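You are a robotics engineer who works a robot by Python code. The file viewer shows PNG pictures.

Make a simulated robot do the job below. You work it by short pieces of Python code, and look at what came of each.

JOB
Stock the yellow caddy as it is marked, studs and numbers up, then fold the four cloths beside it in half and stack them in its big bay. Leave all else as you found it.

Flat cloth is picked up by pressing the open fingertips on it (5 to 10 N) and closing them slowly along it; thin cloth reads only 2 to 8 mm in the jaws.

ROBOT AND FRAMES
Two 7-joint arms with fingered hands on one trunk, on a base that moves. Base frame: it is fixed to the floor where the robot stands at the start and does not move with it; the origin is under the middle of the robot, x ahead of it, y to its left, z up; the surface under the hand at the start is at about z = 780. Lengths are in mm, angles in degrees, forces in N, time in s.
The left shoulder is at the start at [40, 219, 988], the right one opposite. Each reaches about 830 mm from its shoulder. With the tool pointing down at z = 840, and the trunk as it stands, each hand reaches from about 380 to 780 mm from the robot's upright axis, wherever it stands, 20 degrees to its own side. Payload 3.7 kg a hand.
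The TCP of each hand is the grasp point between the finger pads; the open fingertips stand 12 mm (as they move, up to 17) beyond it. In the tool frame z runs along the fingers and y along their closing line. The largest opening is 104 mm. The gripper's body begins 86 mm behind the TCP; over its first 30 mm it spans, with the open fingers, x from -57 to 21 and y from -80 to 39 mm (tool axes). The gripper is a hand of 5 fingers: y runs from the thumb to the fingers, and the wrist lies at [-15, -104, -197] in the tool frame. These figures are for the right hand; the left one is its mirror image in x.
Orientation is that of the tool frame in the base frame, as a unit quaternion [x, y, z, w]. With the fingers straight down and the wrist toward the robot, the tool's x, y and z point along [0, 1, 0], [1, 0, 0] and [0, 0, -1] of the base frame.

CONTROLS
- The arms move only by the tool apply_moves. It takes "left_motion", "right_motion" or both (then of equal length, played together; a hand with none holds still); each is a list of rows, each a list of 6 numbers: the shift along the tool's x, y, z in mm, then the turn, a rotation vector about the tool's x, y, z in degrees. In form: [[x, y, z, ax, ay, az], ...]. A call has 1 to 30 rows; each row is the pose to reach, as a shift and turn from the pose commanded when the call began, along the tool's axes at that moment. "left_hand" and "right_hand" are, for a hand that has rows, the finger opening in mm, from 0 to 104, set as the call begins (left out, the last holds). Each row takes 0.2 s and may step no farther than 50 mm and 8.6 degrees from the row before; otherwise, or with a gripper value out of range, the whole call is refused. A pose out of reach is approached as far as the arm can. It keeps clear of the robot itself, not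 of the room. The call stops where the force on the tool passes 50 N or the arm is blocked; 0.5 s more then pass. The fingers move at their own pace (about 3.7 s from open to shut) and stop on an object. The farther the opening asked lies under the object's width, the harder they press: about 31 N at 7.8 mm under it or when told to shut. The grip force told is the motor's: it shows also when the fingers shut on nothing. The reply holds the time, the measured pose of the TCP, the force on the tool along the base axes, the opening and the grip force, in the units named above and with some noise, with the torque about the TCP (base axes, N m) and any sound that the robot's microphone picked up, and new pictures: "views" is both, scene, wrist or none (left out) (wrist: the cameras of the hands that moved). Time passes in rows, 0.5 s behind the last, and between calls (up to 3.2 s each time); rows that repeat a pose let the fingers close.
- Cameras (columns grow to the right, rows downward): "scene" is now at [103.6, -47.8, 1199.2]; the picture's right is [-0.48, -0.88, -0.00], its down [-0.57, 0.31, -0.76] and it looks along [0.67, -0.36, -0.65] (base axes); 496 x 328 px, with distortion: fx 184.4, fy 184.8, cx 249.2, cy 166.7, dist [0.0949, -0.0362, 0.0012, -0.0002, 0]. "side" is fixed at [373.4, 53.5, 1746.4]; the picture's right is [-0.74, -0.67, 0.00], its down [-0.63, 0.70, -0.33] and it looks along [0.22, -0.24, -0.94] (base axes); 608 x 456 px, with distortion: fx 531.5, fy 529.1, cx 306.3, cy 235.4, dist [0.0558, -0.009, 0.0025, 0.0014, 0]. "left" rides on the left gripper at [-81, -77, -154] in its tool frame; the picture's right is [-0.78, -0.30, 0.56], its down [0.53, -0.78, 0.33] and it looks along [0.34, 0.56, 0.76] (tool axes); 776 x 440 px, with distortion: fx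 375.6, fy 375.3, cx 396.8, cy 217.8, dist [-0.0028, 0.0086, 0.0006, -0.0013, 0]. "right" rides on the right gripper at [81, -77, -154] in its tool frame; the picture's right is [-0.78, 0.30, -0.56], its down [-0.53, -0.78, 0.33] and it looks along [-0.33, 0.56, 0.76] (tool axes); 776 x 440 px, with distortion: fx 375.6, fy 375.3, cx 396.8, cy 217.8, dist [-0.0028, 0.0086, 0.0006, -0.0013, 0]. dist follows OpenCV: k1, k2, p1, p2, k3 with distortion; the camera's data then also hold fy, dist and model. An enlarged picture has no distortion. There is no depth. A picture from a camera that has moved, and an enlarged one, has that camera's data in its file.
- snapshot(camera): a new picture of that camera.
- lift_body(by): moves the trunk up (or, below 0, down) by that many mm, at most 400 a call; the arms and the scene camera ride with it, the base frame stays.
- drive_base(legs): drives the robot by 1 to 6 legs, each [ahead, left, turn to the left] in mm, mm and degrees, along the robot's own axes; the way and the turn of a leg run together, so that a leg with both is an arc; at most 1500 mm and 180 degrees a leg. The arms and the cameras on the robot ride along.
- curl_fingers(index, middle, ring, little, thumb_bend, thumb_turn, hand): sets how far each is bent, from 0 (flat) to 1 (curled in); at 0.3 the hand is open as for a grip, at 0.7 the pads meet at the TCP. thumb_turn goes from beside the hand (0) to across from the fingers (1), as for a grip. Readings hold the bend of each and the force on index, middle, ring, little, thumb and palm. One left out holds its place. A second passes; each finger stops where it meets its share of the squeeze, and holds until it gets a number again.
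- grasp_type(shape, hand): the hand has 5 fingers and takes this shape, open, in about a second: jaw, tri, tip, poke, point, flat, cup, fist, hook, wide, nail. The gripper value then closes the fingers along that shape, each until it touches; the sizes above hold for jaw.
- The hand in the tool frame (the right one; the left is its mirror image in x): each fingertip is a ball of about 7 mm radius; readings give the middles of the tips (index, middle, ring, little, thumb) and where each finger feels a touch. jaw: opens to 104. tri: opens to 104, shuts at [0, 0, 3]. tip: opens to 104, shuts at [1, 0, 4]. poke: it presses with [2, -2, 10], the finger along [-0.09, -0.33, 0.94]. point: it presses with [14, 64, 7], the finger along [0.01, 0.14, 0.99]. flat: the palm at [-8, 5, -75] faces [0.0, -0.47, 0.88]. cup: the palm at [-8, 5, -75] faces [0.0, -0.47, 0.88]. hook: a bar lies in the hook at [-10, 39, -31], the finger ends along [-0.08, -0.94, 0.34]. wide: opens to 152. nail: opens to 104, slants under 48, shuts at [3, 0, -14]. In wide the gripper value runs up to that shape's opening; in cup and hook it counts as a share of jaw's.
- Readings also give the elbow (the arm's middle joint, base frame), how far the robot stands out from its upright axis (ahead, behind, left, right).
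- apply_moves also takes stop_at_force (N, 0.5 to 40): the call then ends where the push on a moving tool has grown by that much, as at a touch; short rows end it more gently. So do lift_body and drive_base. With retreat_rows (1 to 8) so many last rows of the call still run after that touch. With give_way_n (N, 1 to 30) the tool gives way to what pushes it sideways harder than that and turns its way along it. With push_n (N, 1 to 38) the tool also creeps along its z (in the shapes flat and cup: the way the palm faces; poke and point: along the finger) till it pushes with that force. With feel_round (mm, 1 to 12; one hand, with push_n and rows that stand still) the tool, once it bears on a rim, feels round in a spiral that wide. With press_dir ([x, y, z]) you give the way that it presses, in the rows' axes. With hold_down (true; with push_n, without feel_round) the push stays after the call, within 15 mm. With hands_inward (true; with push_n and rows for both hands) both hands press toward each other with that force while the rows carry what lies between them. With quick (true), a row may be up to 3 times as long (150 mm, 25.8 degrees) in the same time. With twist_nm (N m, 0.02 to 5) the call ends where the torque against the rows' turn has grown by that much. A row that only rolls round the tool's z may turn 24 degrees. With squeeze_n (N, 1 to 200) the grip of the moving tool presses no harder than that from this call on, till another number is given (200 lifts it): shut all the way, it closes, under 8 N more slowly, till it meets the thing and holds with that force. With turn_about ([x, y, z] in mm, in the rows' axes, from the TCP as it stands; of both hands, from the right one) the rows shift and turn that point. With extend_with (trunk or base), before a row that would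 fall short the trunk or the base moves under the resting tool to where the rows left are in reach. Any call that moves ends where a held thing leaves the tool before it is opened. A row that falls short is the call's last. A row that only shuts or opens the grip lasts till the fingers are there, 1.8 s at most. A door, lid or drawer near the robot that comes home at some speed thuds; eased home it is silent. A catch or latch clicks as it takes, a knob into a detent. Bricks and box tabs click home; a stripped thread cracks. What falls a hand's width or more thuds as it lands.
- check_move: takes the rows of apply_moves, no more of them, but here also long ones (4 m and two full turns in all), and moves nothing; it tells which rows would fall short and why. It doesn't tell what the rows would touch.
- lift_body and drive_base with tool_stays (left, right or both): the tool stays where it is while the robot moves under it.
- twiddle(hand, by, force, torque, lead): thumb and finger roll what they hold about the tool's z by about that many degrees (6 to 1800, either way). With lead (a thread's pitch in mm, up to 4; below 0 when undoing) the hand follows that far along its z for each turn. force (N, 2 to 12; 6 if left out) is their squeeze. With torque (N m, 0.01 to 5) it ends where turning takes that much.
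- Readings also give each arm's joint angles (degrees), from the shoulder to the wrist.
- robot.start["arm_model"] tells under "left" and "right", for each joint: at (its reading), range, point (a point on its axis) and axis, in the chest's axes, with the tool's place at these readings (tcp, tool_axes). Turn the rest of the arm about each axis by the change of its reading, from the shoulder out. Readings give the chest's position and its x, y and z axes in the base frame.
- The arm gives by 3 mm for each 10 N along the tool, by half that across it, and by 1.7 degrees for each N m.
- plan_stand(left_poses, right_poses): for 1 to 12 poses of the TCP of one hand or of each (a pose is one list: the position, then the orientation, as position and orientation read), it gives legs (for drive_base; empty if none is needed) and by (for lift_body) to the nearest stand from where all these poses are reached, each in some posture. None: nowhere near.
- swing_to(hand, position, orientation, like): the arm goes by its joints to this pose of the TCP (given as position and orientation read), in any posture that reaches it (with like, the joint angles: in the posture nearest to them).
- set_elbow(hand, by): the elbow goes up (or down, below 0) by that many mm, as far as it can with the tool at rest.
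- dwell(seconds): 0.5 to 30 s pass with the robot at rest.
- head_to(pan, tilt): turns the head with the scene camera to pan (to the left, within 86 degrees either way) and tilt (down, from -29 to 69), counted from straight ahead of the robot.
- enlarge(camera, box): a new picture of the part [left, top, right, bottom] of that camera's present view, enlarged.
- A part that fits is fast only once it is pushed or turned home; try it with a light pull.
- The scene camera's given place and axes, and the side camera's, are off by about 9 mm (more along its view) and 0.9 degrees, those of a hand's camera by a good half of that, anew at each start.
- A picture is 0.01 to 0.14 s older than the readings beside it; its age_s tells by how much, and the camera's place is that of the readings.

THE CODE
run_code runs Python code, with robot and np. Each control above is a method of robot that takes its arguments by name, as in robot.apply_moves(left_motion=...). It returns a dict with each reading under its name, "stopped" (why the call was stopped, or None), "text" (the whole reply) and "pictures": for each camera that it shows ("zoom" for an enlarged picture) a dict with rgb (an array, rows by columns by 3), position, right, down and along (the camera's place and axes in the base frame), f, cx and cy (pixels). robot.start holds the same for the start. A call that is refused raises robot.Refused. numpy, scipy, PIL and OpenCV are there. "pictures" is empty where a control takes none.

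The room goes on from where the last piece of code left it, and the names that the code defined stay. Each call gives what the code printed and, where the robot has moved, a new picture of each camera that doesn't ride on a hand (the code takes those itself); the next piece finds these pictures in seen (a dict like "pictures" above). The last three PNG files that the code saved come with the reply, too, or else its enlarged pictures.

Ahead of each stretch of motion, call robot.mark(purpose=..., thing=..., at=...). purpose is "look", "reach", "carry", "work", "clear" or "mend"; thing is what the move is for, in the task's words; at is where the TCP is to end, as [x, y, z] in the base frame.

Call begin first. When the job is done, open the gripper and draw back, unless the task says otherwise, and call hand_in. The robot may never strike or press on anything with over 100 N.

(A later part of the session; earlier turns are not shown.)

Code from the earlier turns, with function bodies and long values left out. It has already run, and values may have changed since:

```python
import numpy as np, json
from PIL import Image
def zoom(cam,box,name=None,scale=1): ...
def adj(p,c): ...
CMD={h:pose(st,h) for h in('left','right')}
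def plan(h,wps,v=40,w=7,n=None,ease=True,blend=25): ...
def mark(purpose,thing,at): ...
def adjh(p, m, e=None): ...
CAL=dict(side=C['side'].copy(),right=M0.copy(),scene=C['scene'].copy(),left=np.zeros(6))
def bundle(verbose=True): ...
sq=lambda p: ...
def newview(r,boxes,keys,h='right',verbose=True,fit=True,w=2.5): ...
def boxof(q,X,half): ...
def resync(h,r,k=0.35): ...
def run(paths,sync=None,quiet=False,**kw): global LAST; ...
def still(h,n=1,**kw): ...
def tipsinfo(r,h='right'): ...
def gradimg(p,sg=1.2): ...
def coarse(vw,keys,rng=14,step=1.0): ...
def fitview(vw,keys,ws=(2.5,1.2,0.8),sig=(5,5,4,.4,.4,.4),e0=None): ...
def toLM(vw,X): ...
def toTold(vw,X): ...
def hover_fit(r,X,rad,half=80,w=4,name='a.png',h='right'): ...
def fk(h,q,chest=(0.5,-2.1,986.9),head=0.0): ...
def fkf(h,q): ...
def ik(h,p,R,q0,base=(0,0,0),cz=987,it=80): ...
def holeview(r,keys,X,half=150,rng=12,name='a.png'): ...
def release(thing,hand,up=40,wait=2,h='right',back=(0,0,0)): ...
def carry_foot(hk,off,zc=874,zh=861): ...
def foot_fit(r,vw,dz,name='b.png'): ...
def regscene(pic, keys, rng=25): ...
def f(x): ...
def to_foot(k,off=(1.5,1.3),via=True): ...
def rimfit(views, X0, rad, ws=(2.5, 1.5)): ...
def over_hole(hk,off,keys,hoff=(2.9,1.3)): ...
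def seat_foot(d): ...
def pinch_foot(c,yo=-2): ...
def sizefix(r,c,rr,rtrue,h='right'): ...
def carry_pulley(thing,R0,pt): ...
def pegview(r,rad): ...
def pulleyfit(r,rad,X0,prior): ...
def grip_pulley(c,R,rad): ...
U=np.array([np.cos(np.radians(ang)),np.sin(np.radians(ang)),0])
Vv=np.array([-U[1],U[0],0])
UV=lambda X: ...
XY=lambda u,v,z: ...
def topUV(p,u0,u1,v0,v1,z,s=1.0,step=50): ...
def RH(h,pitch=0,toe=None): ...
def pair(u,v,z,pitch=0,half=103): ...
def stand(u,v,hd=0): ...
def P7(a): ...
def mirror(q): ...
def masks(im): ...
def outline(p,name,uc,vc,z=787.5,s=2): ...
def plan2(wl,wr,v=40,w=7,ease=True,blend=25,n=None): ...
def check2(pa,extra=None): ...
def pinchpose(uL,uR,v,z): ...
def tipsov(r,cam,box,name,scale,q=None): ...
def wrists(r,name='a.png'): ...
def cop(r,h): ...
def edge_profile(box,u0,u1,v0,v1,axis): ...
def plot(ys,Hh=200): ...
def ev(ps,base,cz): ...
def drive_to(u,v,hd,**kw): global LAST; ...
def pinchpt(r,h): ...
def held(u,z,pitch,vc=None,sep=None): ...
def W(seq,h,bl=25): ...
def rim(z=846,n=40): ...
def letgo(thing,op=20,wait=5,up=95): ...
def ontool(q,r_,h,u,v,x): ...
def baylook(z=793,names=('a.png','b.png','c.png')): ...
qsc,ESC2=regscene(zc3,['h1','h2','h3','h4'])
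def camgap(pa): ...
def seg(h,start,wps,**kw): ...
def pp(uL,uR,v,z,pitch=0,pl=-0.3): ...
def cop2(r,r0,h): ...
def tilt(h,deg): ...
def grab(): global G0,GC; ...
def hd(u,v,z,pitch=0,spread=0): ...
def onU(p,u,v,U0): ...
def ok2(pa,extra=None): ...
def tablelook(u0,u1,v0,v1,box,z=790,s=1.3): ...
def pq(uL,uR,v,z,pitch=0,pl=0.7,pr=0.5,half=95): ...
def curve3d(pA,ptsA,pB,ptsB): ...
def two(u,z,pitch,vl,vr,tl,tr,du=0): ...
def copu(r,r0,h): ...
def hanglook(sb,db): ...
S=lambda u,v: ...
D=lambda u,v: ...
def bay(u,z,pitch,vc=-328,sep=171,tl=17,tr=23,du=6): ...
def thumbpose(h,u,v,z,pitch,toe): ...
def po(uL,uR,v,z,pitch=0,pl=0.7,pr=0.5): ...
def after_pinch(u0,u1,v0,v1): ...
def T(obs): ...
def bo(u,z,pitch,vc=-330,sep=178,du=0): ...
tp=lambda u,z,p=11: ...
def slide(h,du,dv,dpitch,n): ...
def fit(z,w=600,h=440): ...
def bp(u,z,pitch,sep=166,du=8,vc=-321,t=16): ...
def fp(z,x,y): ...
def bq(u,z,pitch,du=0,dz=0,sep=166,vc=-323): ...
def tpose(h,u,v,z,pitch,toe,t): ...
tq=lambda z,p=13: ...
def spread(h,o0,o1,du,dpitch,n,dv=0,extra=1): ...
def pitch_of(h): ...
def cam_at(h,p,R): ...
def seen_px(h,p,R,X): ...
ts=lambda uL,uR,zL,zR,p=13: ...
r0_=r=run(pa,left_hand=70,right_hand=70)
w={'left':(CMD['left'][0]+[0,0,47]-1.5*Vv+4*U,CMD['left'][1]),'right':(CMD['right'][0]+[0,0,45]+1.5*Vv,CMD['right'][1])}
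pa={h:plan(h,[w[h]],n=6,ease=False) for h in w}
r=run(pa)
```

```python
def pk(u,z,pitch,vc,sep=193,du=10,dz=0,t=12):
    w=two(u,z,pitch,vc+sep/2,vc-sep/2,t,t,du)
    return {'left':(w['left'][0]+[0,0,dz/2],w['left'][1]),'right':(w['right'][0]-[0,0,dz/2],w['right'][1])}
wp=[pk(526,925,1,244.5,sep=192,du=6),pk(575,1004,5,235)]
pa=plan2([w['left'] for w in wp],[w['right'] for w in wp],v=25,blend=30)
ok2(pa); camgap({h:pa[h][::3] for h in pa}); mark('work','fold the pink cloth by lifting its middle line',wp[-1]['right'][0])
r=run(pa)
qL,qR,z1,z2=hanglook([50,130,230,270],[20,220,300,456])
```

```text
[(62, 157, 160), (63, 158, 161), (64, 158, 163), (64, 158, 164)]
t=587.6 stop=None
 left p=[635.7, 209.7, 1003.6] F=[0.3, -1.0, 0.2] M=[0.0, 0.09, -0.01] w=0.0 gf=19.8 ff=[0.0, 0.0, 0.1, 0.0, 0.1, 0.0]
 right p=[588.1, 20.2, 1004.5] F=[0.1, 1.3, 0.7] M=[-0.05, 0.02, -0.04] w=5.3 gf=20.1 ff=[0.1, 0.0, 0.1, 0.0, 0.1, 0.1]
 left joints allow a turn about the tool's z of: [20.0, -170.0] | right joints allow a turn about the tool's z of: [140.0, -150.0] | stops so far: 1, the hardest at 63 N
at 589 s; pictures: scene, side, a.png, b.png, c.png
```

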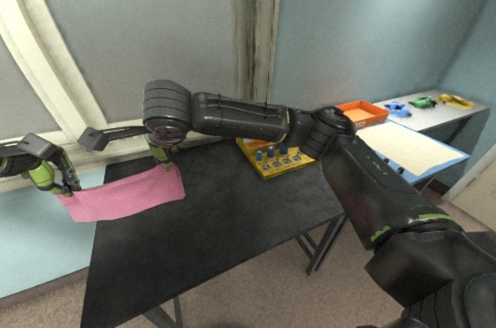

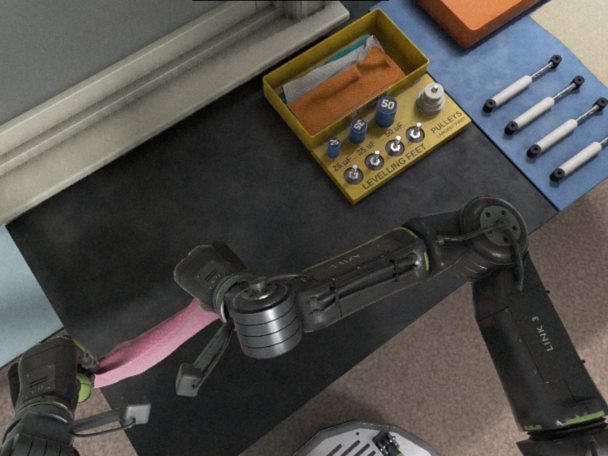

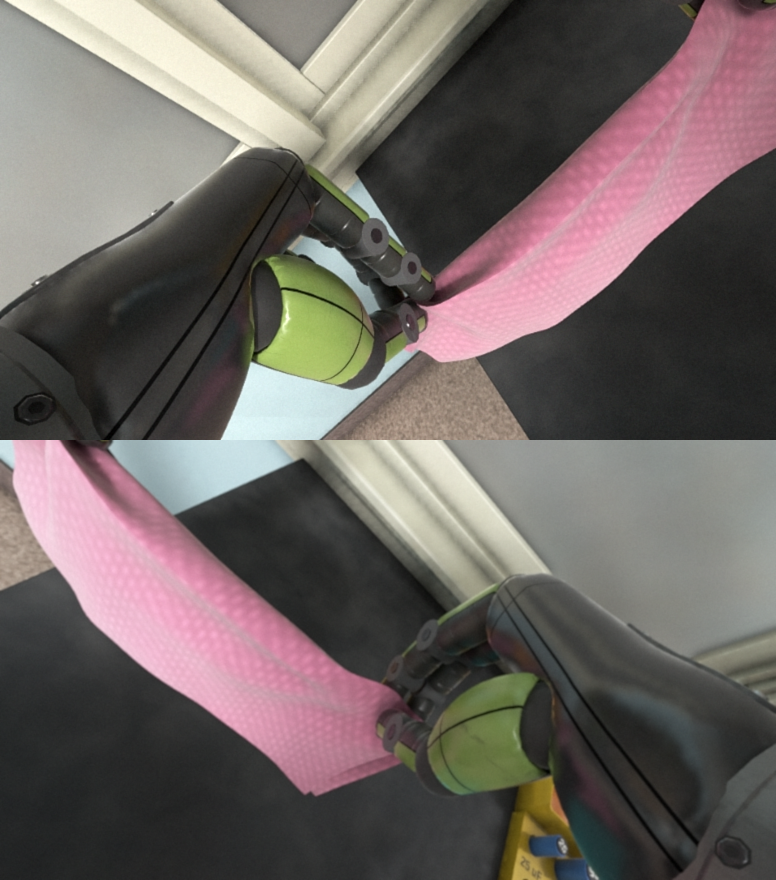

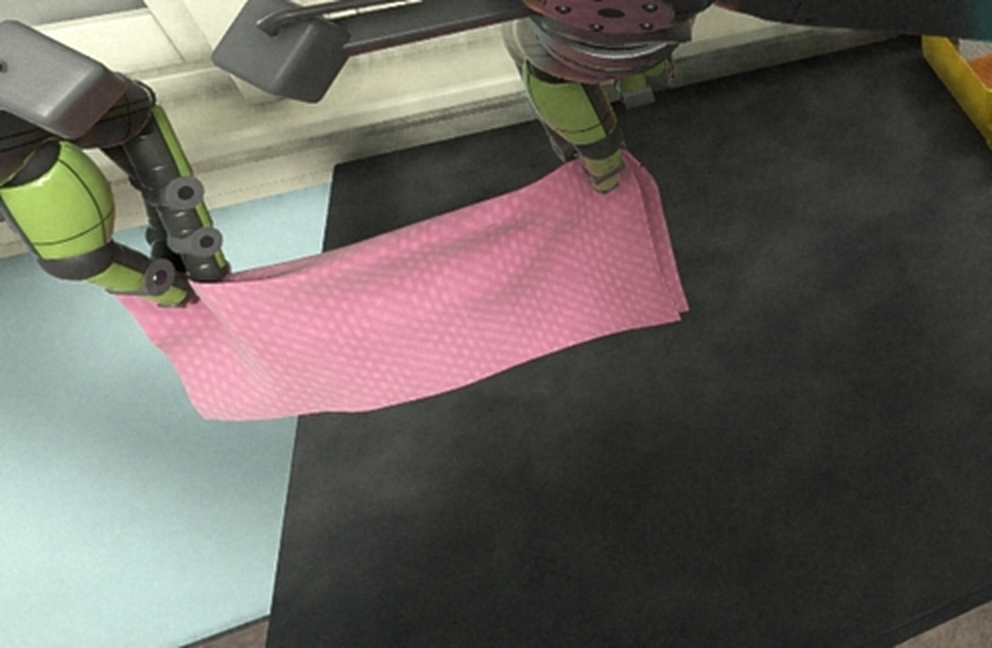

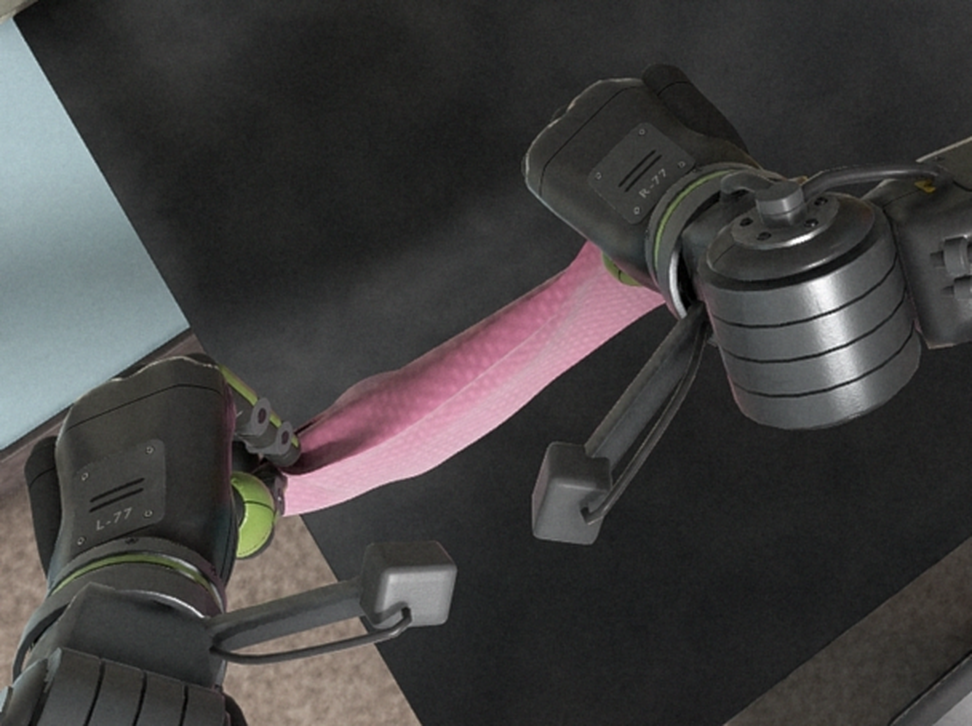

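```python
print('near R'); a=T([(z1,680/2,320/2),(qR,305,354)])
print('far R'); b=T([(z1,689/2,310/2),(qR,315,355)])
print('near L'); c=T([(z1,203/2,418/2),(qL,440,361)])
print('mid'); d=T([(qL,553,326),(qR,90,178)]); T([(qL,553,326),(z2,425/1.6,472/1.6)])
print([UV(CMD[h][0]).round() for h in CMD])
za=zoom('scene',[140,160,200,215]); zb=zoom('scene',[45,175,105,230]); ze=zoom('right',[250,240,430,380]); zc=zoom('left',[370,260,530,390])
Image.fromarray(np.vstack([np.hstack([fit(zb),fit(za)]),np.hstack([fit(zc),fit(ze)])])).save('a.png')
```

```text
near R
[557.9 126.5 887.5] [0.2, 0.2]
far R
[561.2 120.2 889.9] [0.6, 0.6]
near L
[582.5 370.7 899.6] [1.2, 1.2]
mid
[551.8 292.8 905.6] [0.8, 0.8]
[568.  299.2 850.3] [0.1, 0.1]
[array([ 579.,  336., 1004.]), array([ 571.,  141., 1004.])]
at 589 s; pictures: a.png
```

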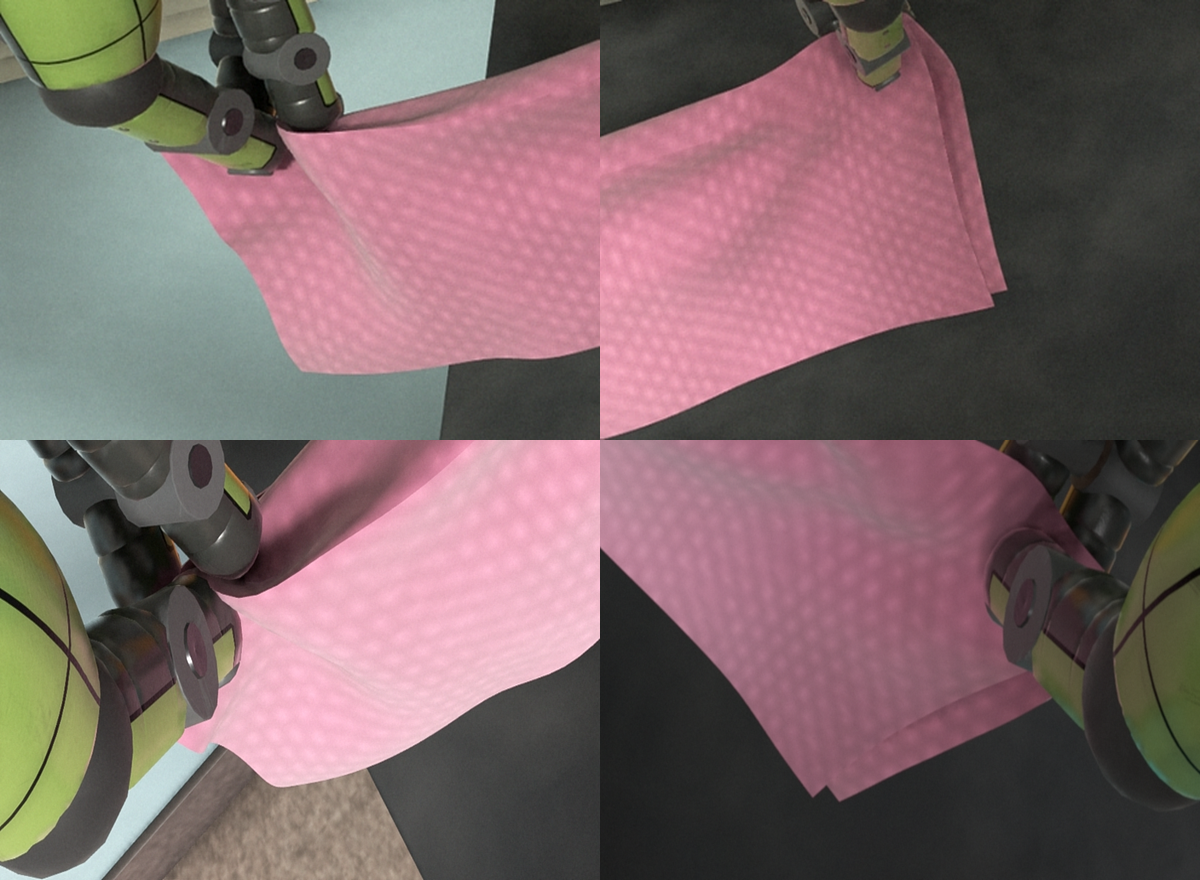

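```python
mark('carry','pink cloth to the big bay',XY(800,-427,945))
r=drive_to(164,-224,2.7)
assert not r['stopped']
print([UV(CMD[h][0]).round() for h in CMD])
wp=[pk(785,1004,9,-300),pk(803,975,10,-331),pk(803,940,10,-331,dz=-6)]
pa=plan2([w['left'] for w in wp],[w['right'] for w in wp],v=30)
ok2(pa,pk(888,830,21,-331)); camgap({h:pa[h][::3] for h in pa}); print(len(pa['left']))
r=run(pa)
qL,qR,zsd=baylook(815)
z1=adj(zoom('scene',[145,130,255,215],'b.png',2.0),ESC2)
Image.fromarray(np.vstack([qL['rgb'],qR['rgb']])).save('a.png')
```

```text
t=591.3 stop=None
 left p=[681.9, -172.8, 1003.4] F=[0.1, -0.8, -0.1] M=[-0.06, 0.05, -0.03] w=0.0 gf=19.9 ff=[0.1, 0.0, 0.0, 0.0, 0.1, 0.0]
 right p=[632.4, -362.3, 1004.5] F=[0.1, 1.8, 0.7] M=[-0.07, 0.03, -0.05] w=5.3 gf=19.9 ff=[0.0, 0.0, 0.1, 0.0, 0.0, 0.1]
 stops so far: 1, the hardest at 63 N
base [ 164.76 -213.46] 2.9776008033690484 [120.3, -241.7, 1111.6] [590.0, 370.0, 510.0, 400.0]
[array([ 703.,  -29., 1003.]), array([ 693., -224., 1004.])]
[(63, 156, 162), (62, 155, 162), (61, 154, 161), (65, 158, 164)]
11
t=595.1 stop=None
 left p=[743.1, -391.3, 936.6] F=[-0.5, -1.0, 0.0] M=[-0.09, -0.01, -0.01] w=0.0 gf=20.1 ff=[0.0, 0.1, 0.1, 0.0, 0.0, 0.0]
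 right p=[694.8, -583.1, 942.5] F=[-0.3, 1.8, 0.6] M=[-0.03, -0.02, -0.04] w=5.3 gf=20.3 ff=[0.1, 0.0, 0.0, 0.0, 0.1, 0.0]
 left joints allow a turn about the tool's z of: [30.0, -70.0] | right joints allow a turn about the tool's z of: [140.0, -100.0] | stops so far: 1, the hardest at 63 N
at 595 s; pictures: scene, side, c.png, b.png, a.png
```

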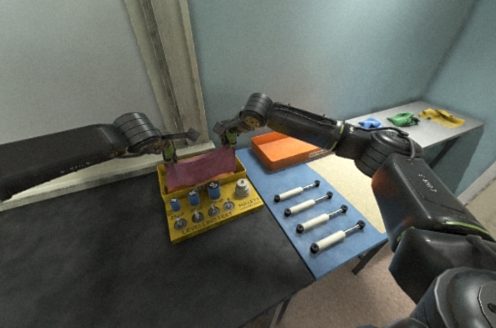

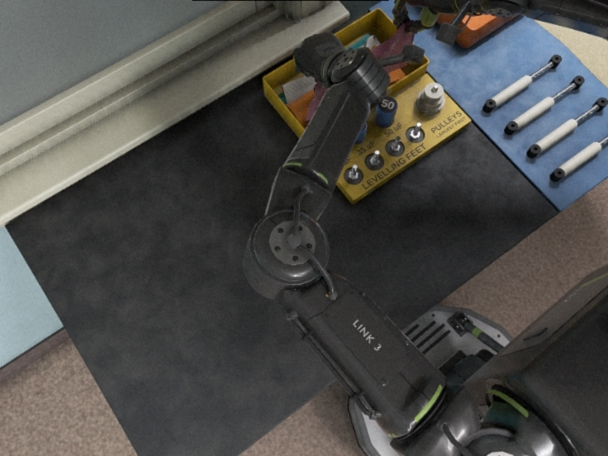

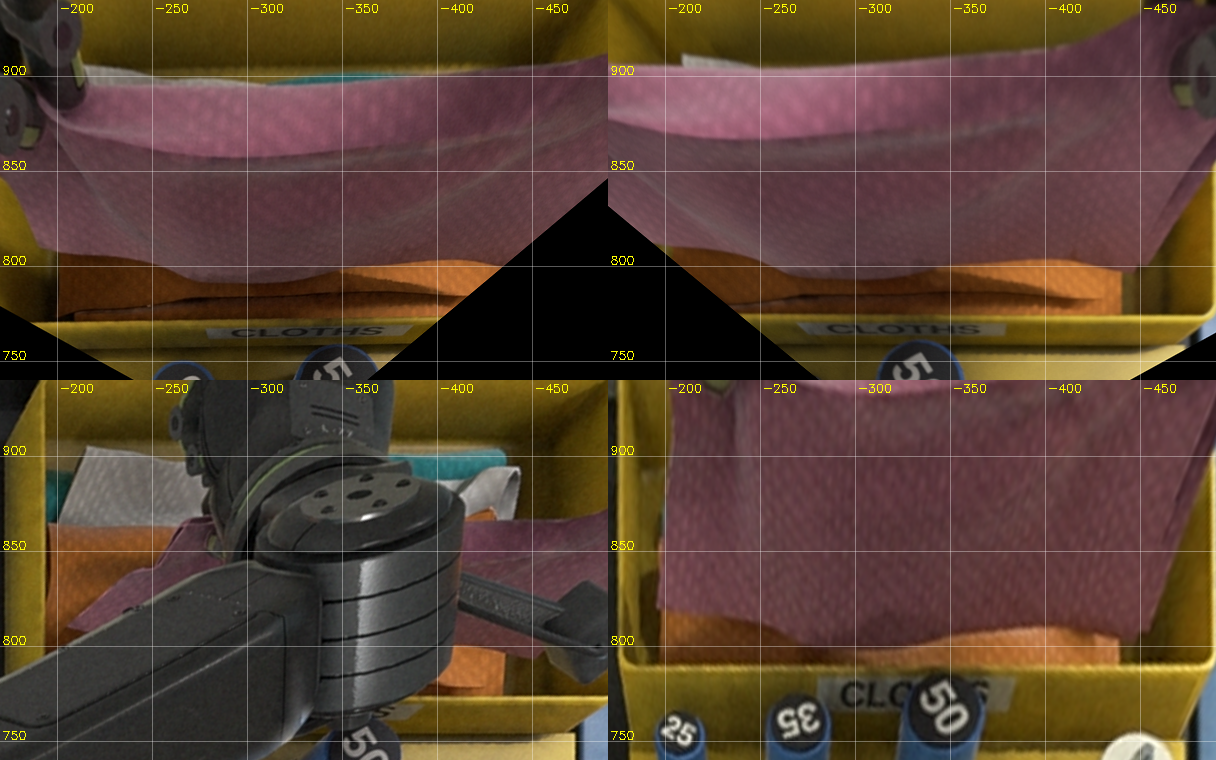

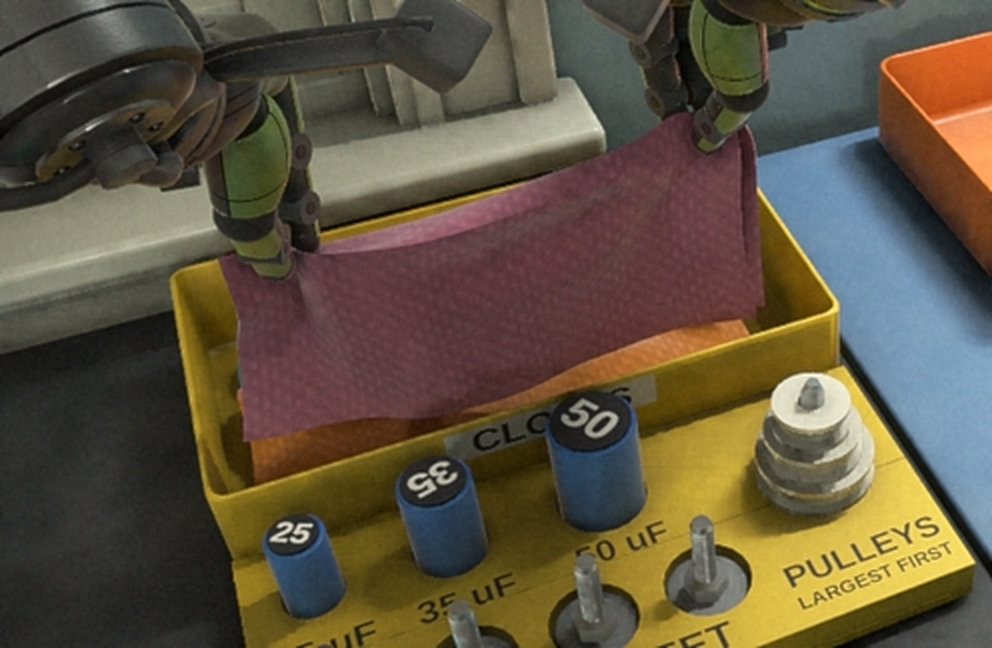

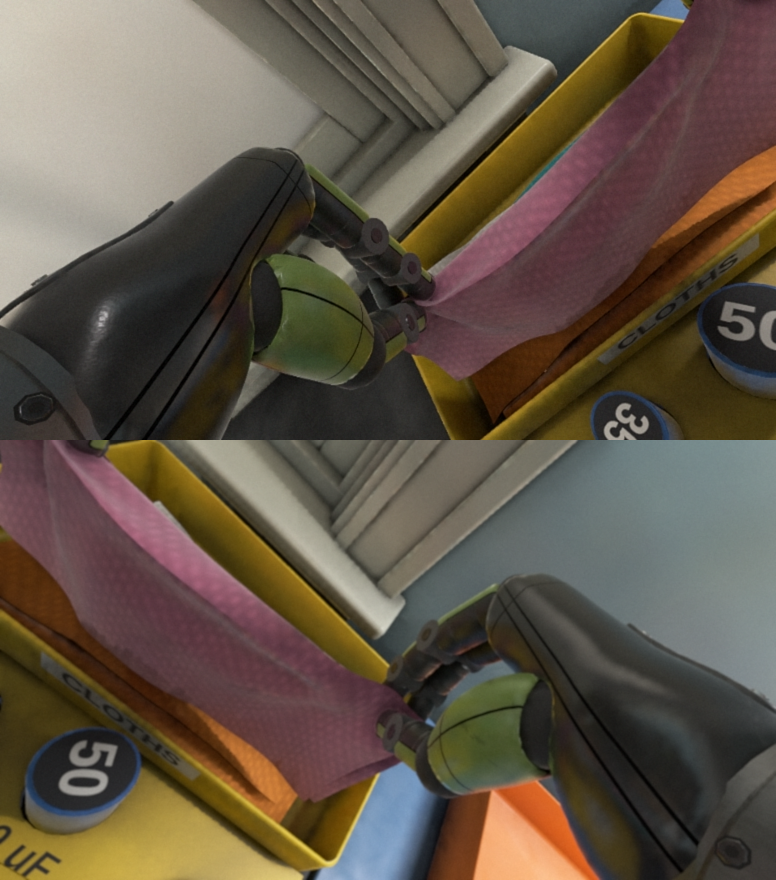

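```python
wp=[pk(791,928,10,-331,dz=-6,du=4),pk(791,918,10,-331,dz=-6,du=4),pk(802,907,12,-331,dz=-6,du=4),pk(826,894,14,-331,dz=-6,du=3),pk(855,868,18,-331,dz=-4,du=2),pk(876,838,20,-331,dz=-4,du=0)]
pa=plan2([w['left'] for w in wp],[w['right'] for w in wp],v=16,blend=8)
ok2(pa); camgap({h:pa[h][::3] for h in pa}); print(len(pa['left'])); mark('work','lay the pink cloth on the stack',wp[-1]['right'][0])
r=run(pa)
qL,qR,zsd=baylook(808)
z1=adj(zoom('scene',[145,130,255,215],'b.png',2.0),ESC2)
Image.fromarray(np.vstack([qL['rgb'],qR['rgb']])).save('a.png')
```

```text
[(64, 158, 163), (64, 161, 161), (64, 161, 161), (64, 162, 160)]
11
t=597.9 stop=None
 left p=[809.6, -403.2, 835.3] F=[0.0, -0.3, 0.0] M=[-0.06, 0.02, -0.02] w=0.0 gf=20.1 ff=[0.0, 0.2, 0.0, 0.0, 0.0, 0.0]
 right p=[771.0, -597.1, 840.5] F=[-0.6, 0.4, 0.9] M=[0.01, 0.03, 0.0] w=5.3 gf=19.6 ff=[0.0, 0.1, 0.0, 0.0, 0.0, 0.1]
 left joints allow a turn about the tool's z of: [20.0, -50.0] | right joints allow a turn about the tool's z of: [110.0, -10.0] | stops so far: 1, the hardest at 63 N
at 598 s; pictures: scene, side, c.png, b.png, a.png
```

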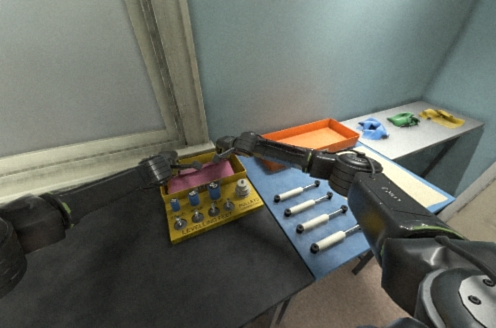

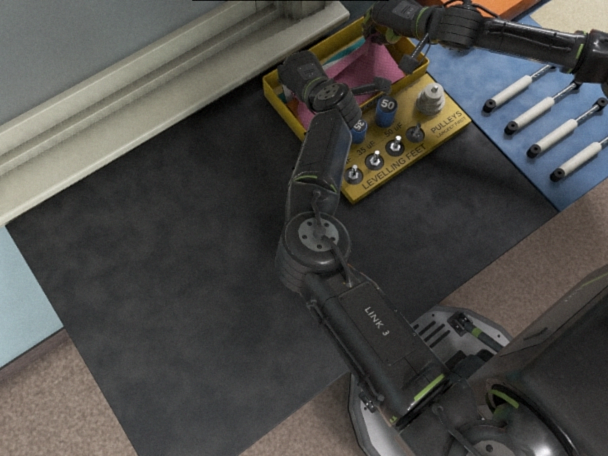

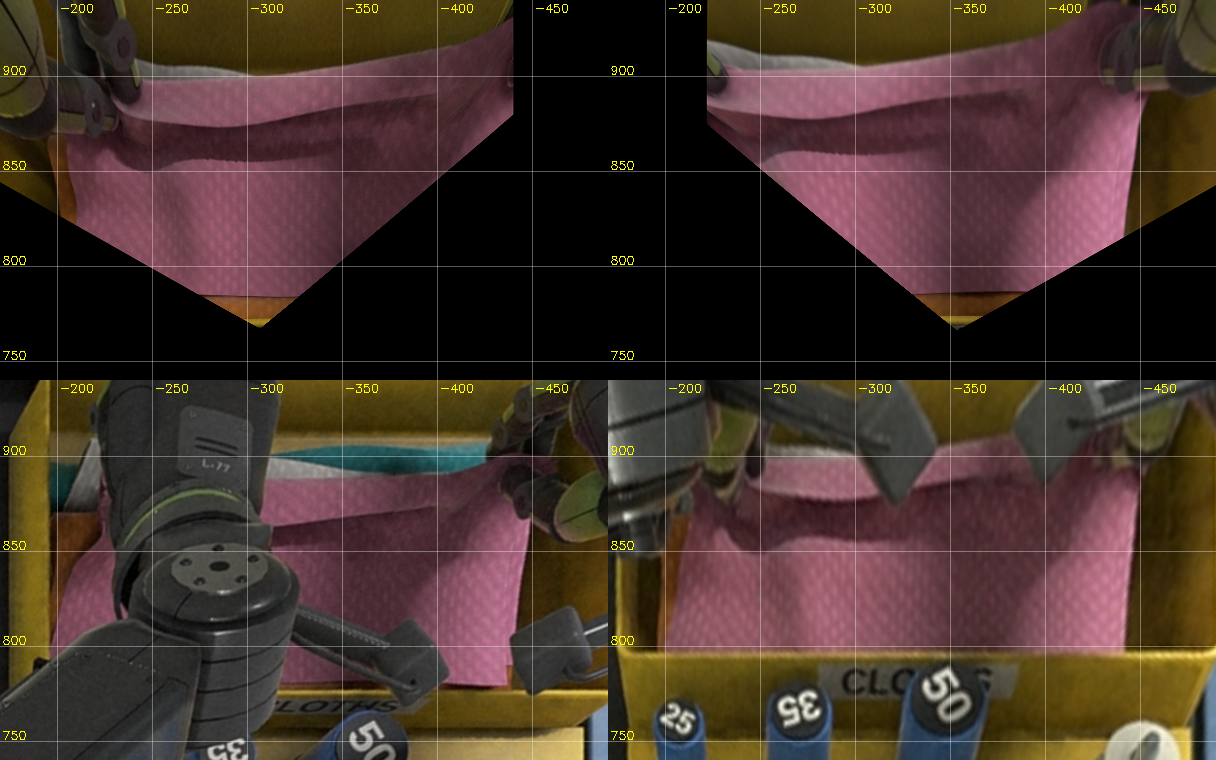

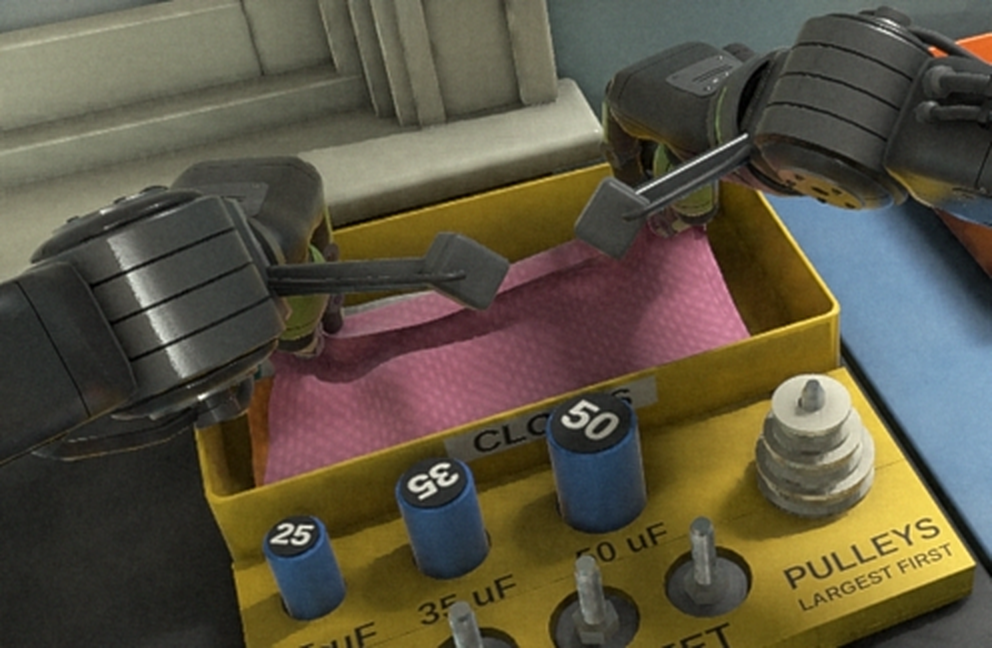

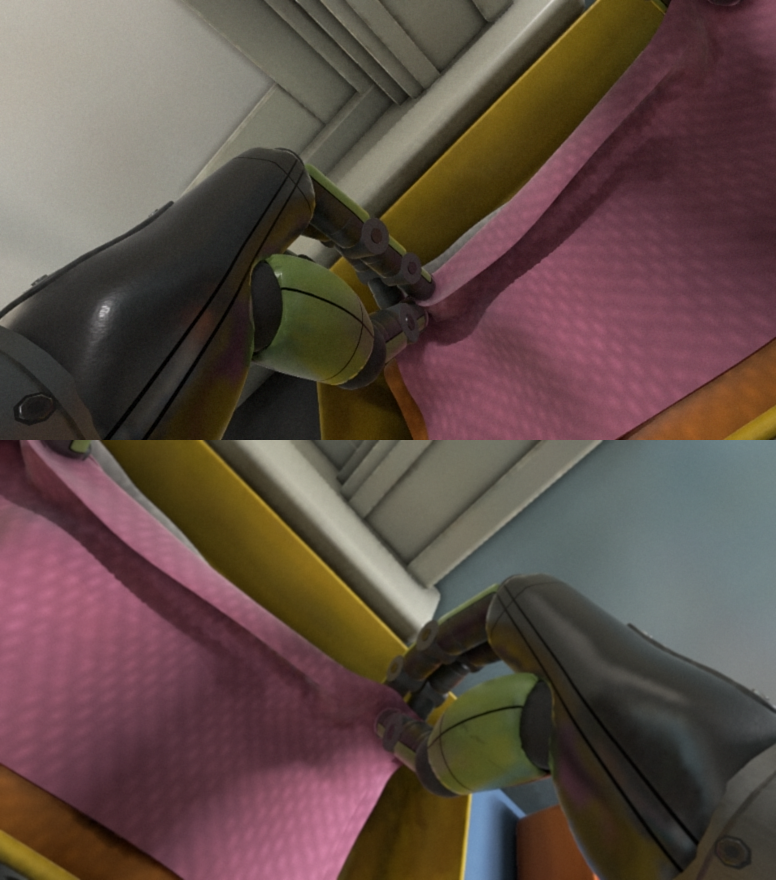

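```python
w1=pk(880,827,21,-331,dz=-6,du=4,sep=191)
pa={h:plan(h,[w1[h]],n=3,ease=False) for h in w1}
ok2(pa); mark('work','lay the pink cloth on the stack',w1['right'][0])
r=run(pa,stop_at_force=5)
wp=[pk(877,852,20,-331,dz=-6,du=2,sep=191),pk(866,885,14,-329,du=0,sep=191),pk(843,938,-1,-324,du=0,sep=191)]
hold={h:[ (CMD[h][0]-3*U*(i+1)/5,CMD[h][1]) for i in range(5)] for h in CMD}
pa={h:hold[h]+seg(h,hold[h][-1],[w[h] for w in wp],n=10,blend=12) for h in CMD}
ok2(pa); camgap({h:pa[h][::3] for h in pa})
mark('clear','pink cloth',wp[-1]['right'][0])
r0_=r=run(pa,left_hand=22,right_hand=24)
qL,qR,zsd=baylook(805)
zL=zoom('left',[400,200,736,440]); zR=zoom('right',[60,200,400,440])
Image.fromarray(np.hstack([fit(zL),fit(zR)])).save('b.png')
Image.fromarray(np.vstack([qL['rgb'],qR['rgb']])).save('a.png')
```

```text
t=598.9 stop=None
 left p=[814.5, -406.2, 824.6] F=[0.3, 0.0, 0.0] M=[-0.02, 0.02, 0.0] w=0.0 gf=20.7 ff=[0.0, 0.0, 0.0, 0.0, 0.0, 0.0]
 right p=[772.2, -596.2, 829.4] F=[-0.4, 0.0, 1.1] M=[0.0, 0.07, -0.02] w=5.3 gf=19.8 ff=[0.1, 0.0, 0.0, 0.0, 0.0, 0.1]
 left joints allow a turn about the tool's z of: [20.0, -40.0] | right joints allow a turn about the tool's z of: [110.0, -10.0] | stops so far: 1, the hardest at 63 N
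[(62, 158, 159), (62, 158, 159), (62, 159, 159), (62, 160, 158), (62, 160, 158)]
t=603.0 stop=None
 left p=[778.7, -391.4, 937.6] F=[0.1, -0.1, 0.1] M=[0.0, 0.02, 0.01] w=23.4 gf=0.1 ff=[0.0, 0.0, 0.0, 0.0, 0.0, 0.0]
 right p=[739.3, -582.3, 938.5] F=[-0.4, 0.2, 0.5] M=[-0.03, -0.02, -0.03] w=24.8 gf=0.0 ff=[0.0, 0.0, 0.0, 0.0, 0.0, 0.1]
 left joints allow a turn about the tool's z of: [10.0, -40.0] | right joints allow a turn about the tool's z of: [90.0, -50.0] | stops so far: 1, the hardest at 63 N
at 603 s; pictures: scene, side, c.png, b.png, a.png
```

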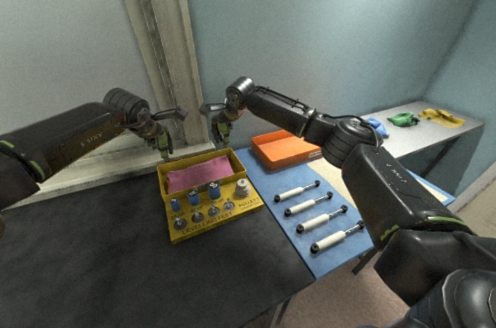

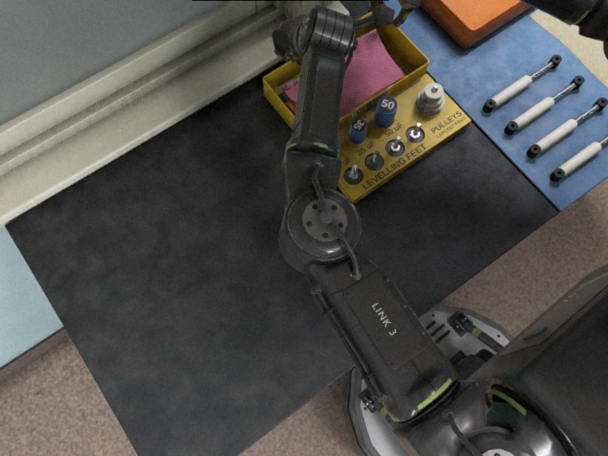

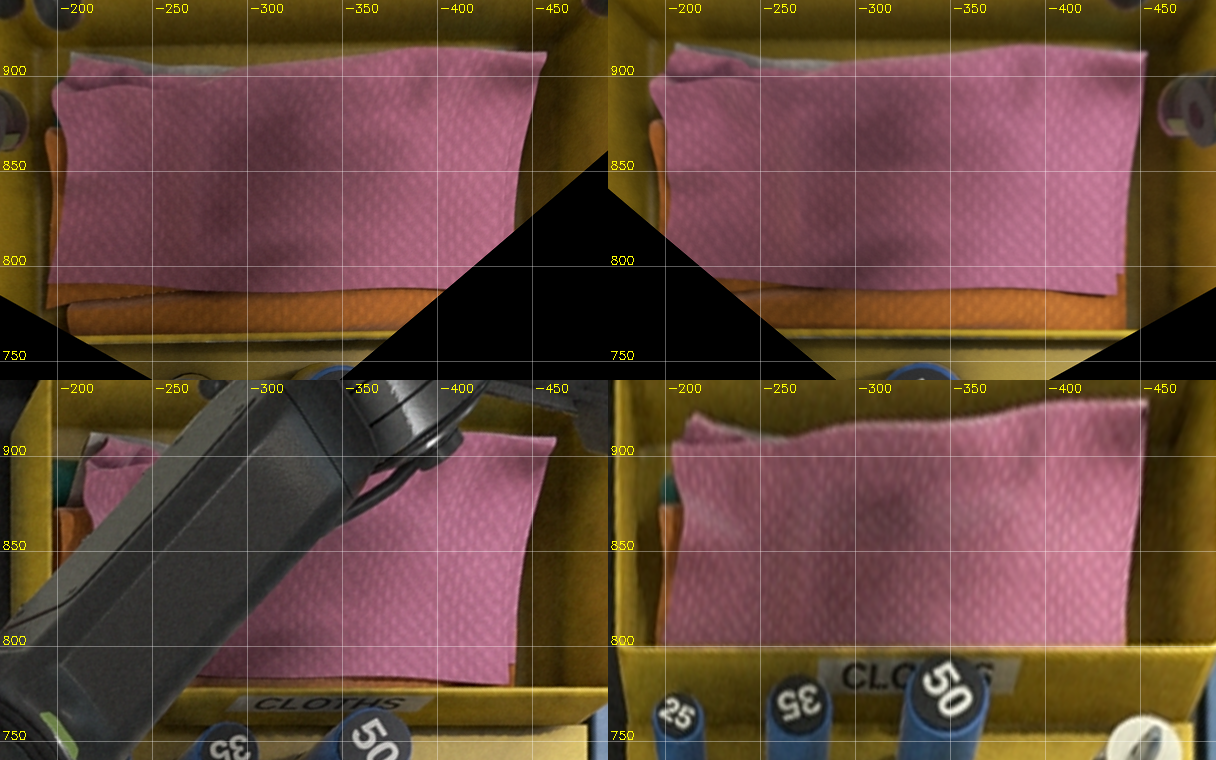

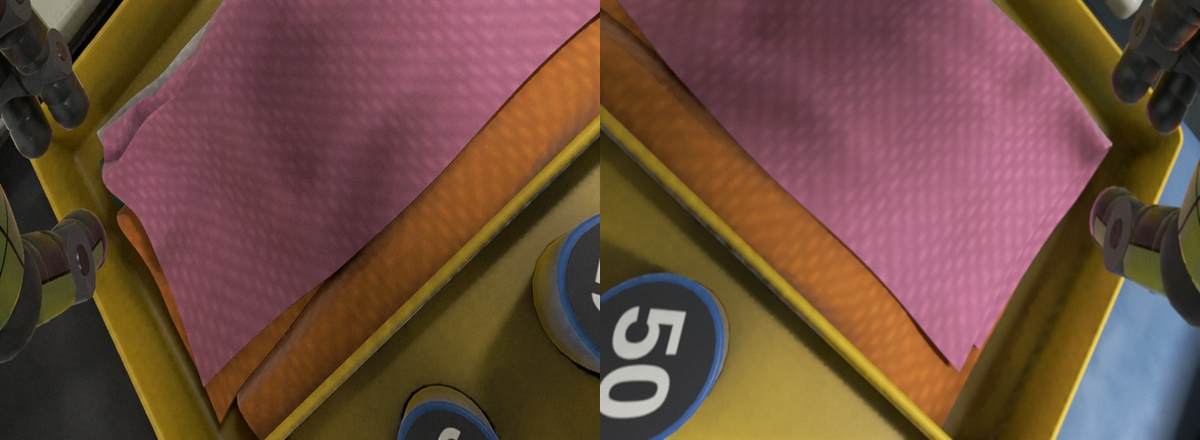

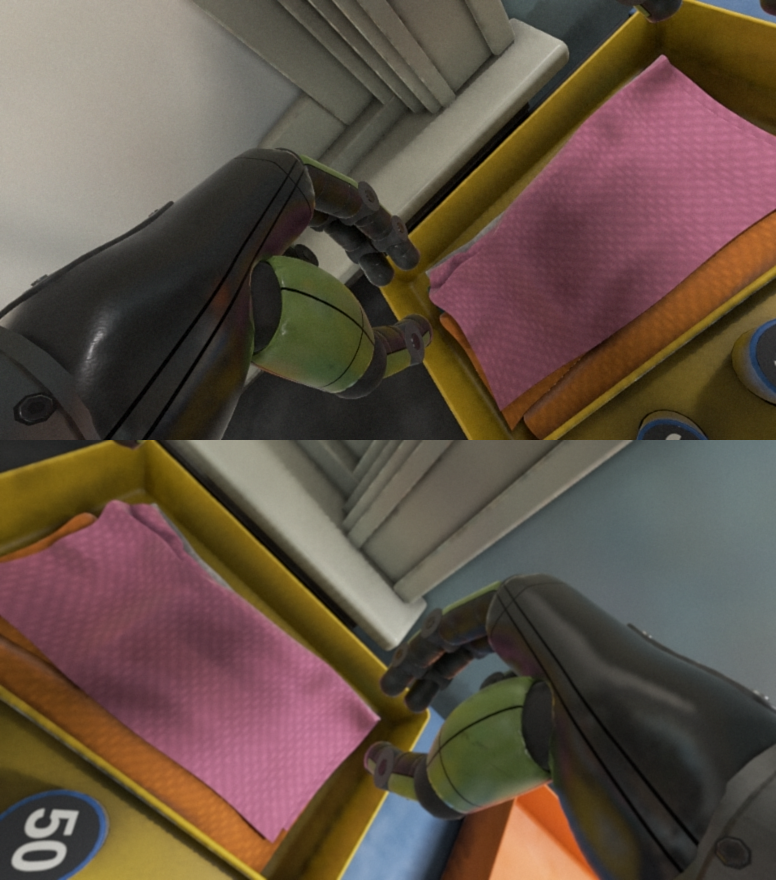

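```python
mid=two(760,985,4,-205,-425,12,12); end=two(560,1010,8,-90,-440,10,10)
pa=plan2([mid['left'],end['left']],[mid['right'],end['right']],v=40,blend=40)
ok2(pa); camgap({h:pa[h][::2] for h in pa}); mark('clear','yellow caddy',end['right'][0])
r=run(pa,left_hand=80,right_hand=80)
zs=sq(zoom('side',[245,0,485,215],'a.png',1.8)); z1=adj(zoom('scene',[145,135,275,250],'b.png',2.0),ESC2)
qR=adjh(robot.snapshot(camera='right')['pictures']['right'],CAL['right']); qL=adj(robot.snapshot(camera='left')['pictures']['left'],np.r_[-7*Vv+2*U,0,0,0])
Image.fromarray(np.vstack([qL['rgb'],qR['rgb']])).save('c.png')
```

```text
[(66, 163, 162), (86, 183, 179), (119, 215, 212), (157, 252, 250), (195, 289, 288), (214, 308, 307)]
t=606.3 stop=None
 left p=[528.4, -197.0, 1009.9] F=[0.1, 0.1, -0.1] M=[-0.04, 0.0, -0.01] w=78.2 gf=0.1 ff=[0.0, 0.0, 0.0, 0.0, 0.0, 0.1]
 right p=[458.2, -543.9, 1009.5] F=[-0.3, 0.3, 0.7] M=[-0.04, 0.03, -0.03] w=80.9 gf=0.0 ff=[0.1, 0.1, 0.1, 0.1, 0.1, 0.0]
 left joints allow a turn about the tool's z of: [50.0, -310.0] | right joints allow a turn about the tool's z of: [10.0, -230.0] | stops so far: 1, the hardest at 63 N
at 606 s; pictures: scene, side, a.png, b.png, c.png
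```

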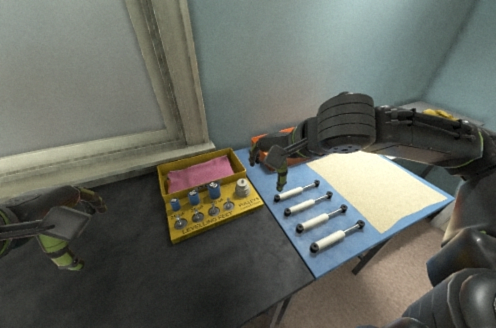

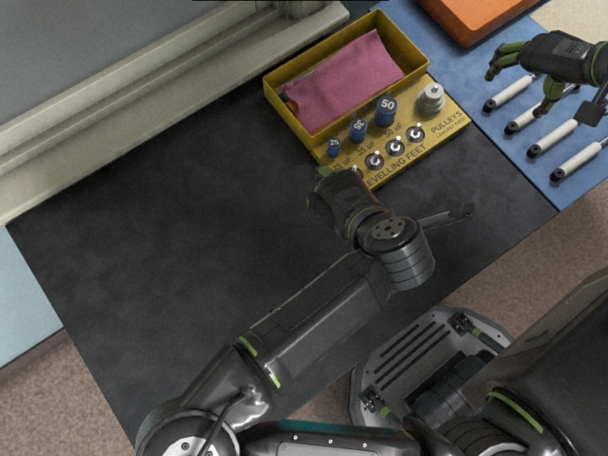

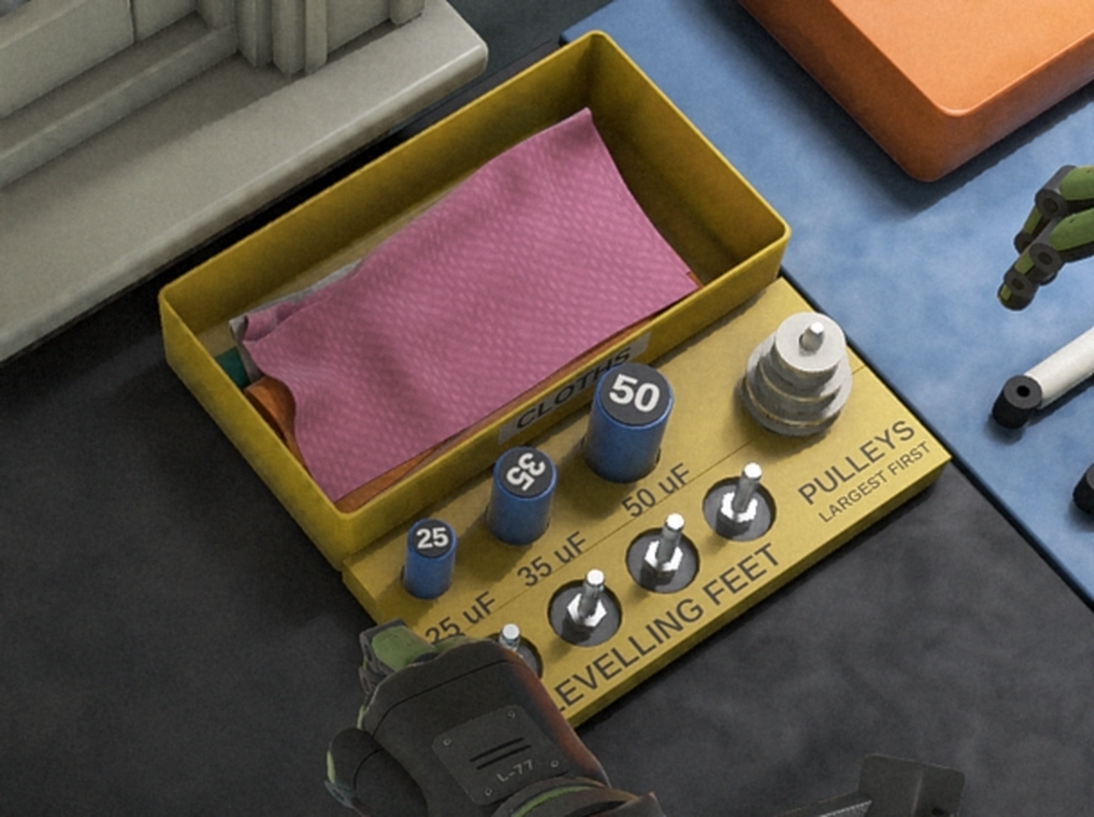

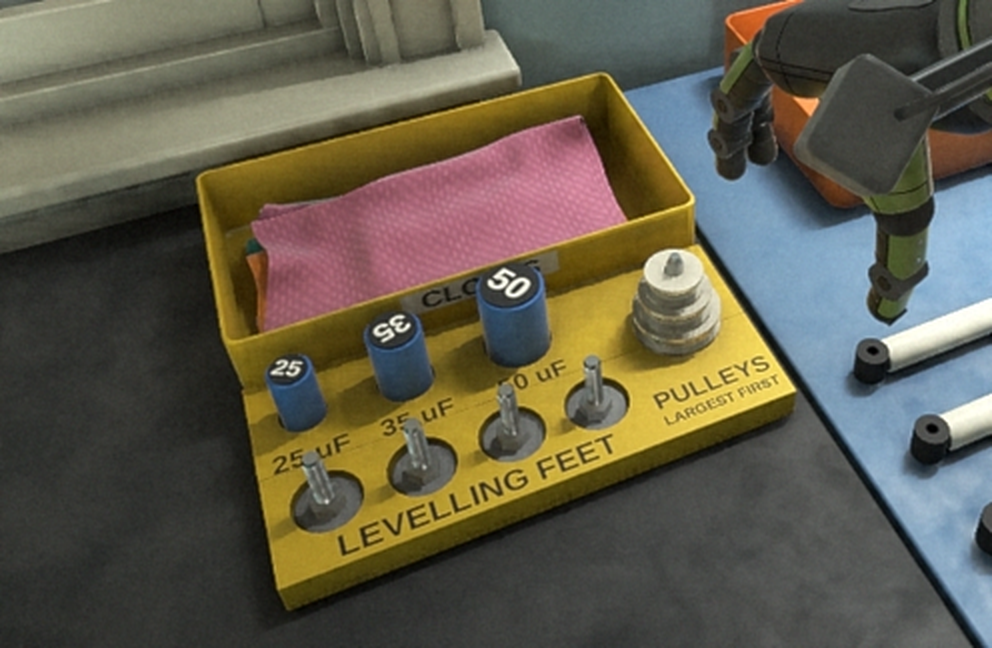

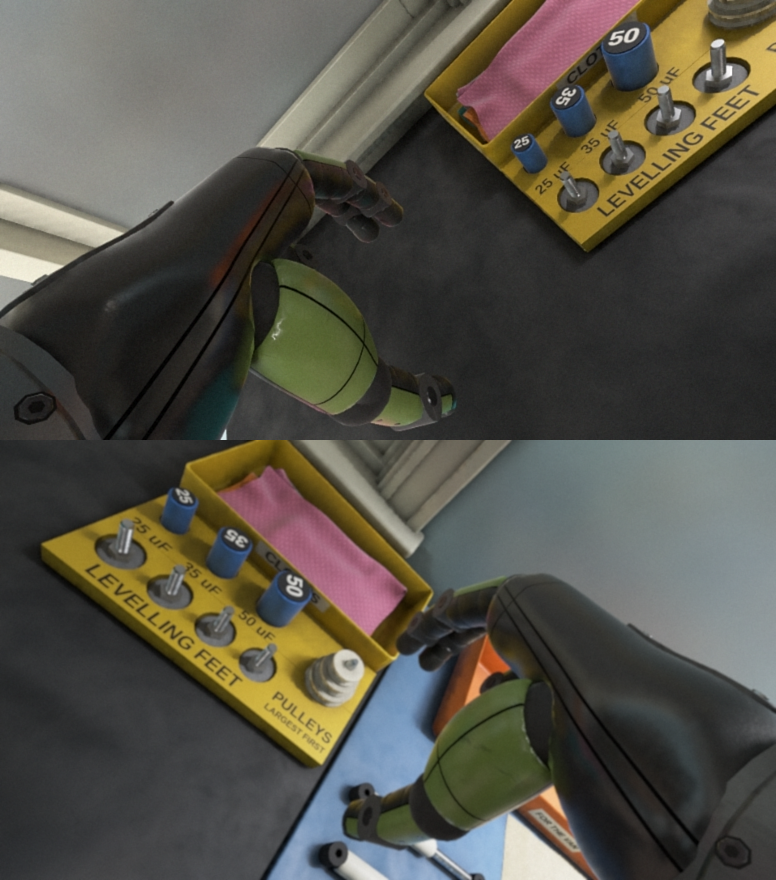

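```python
a=robot.start['pictures']['side']['rgb']; b=robot.snapshot(camera='side')['pictures']['side']['rgb']
Image.fromarray(np.hstack([a,b])).save('a.png')
Image.fromarray(np.hstack([a[0:230,240:608],b[0:230,240:608]])).resize((1472,460),Image.LANCZOS).save('b.png')
```

```text
at 606 s; pictures: a.png, b.png
```

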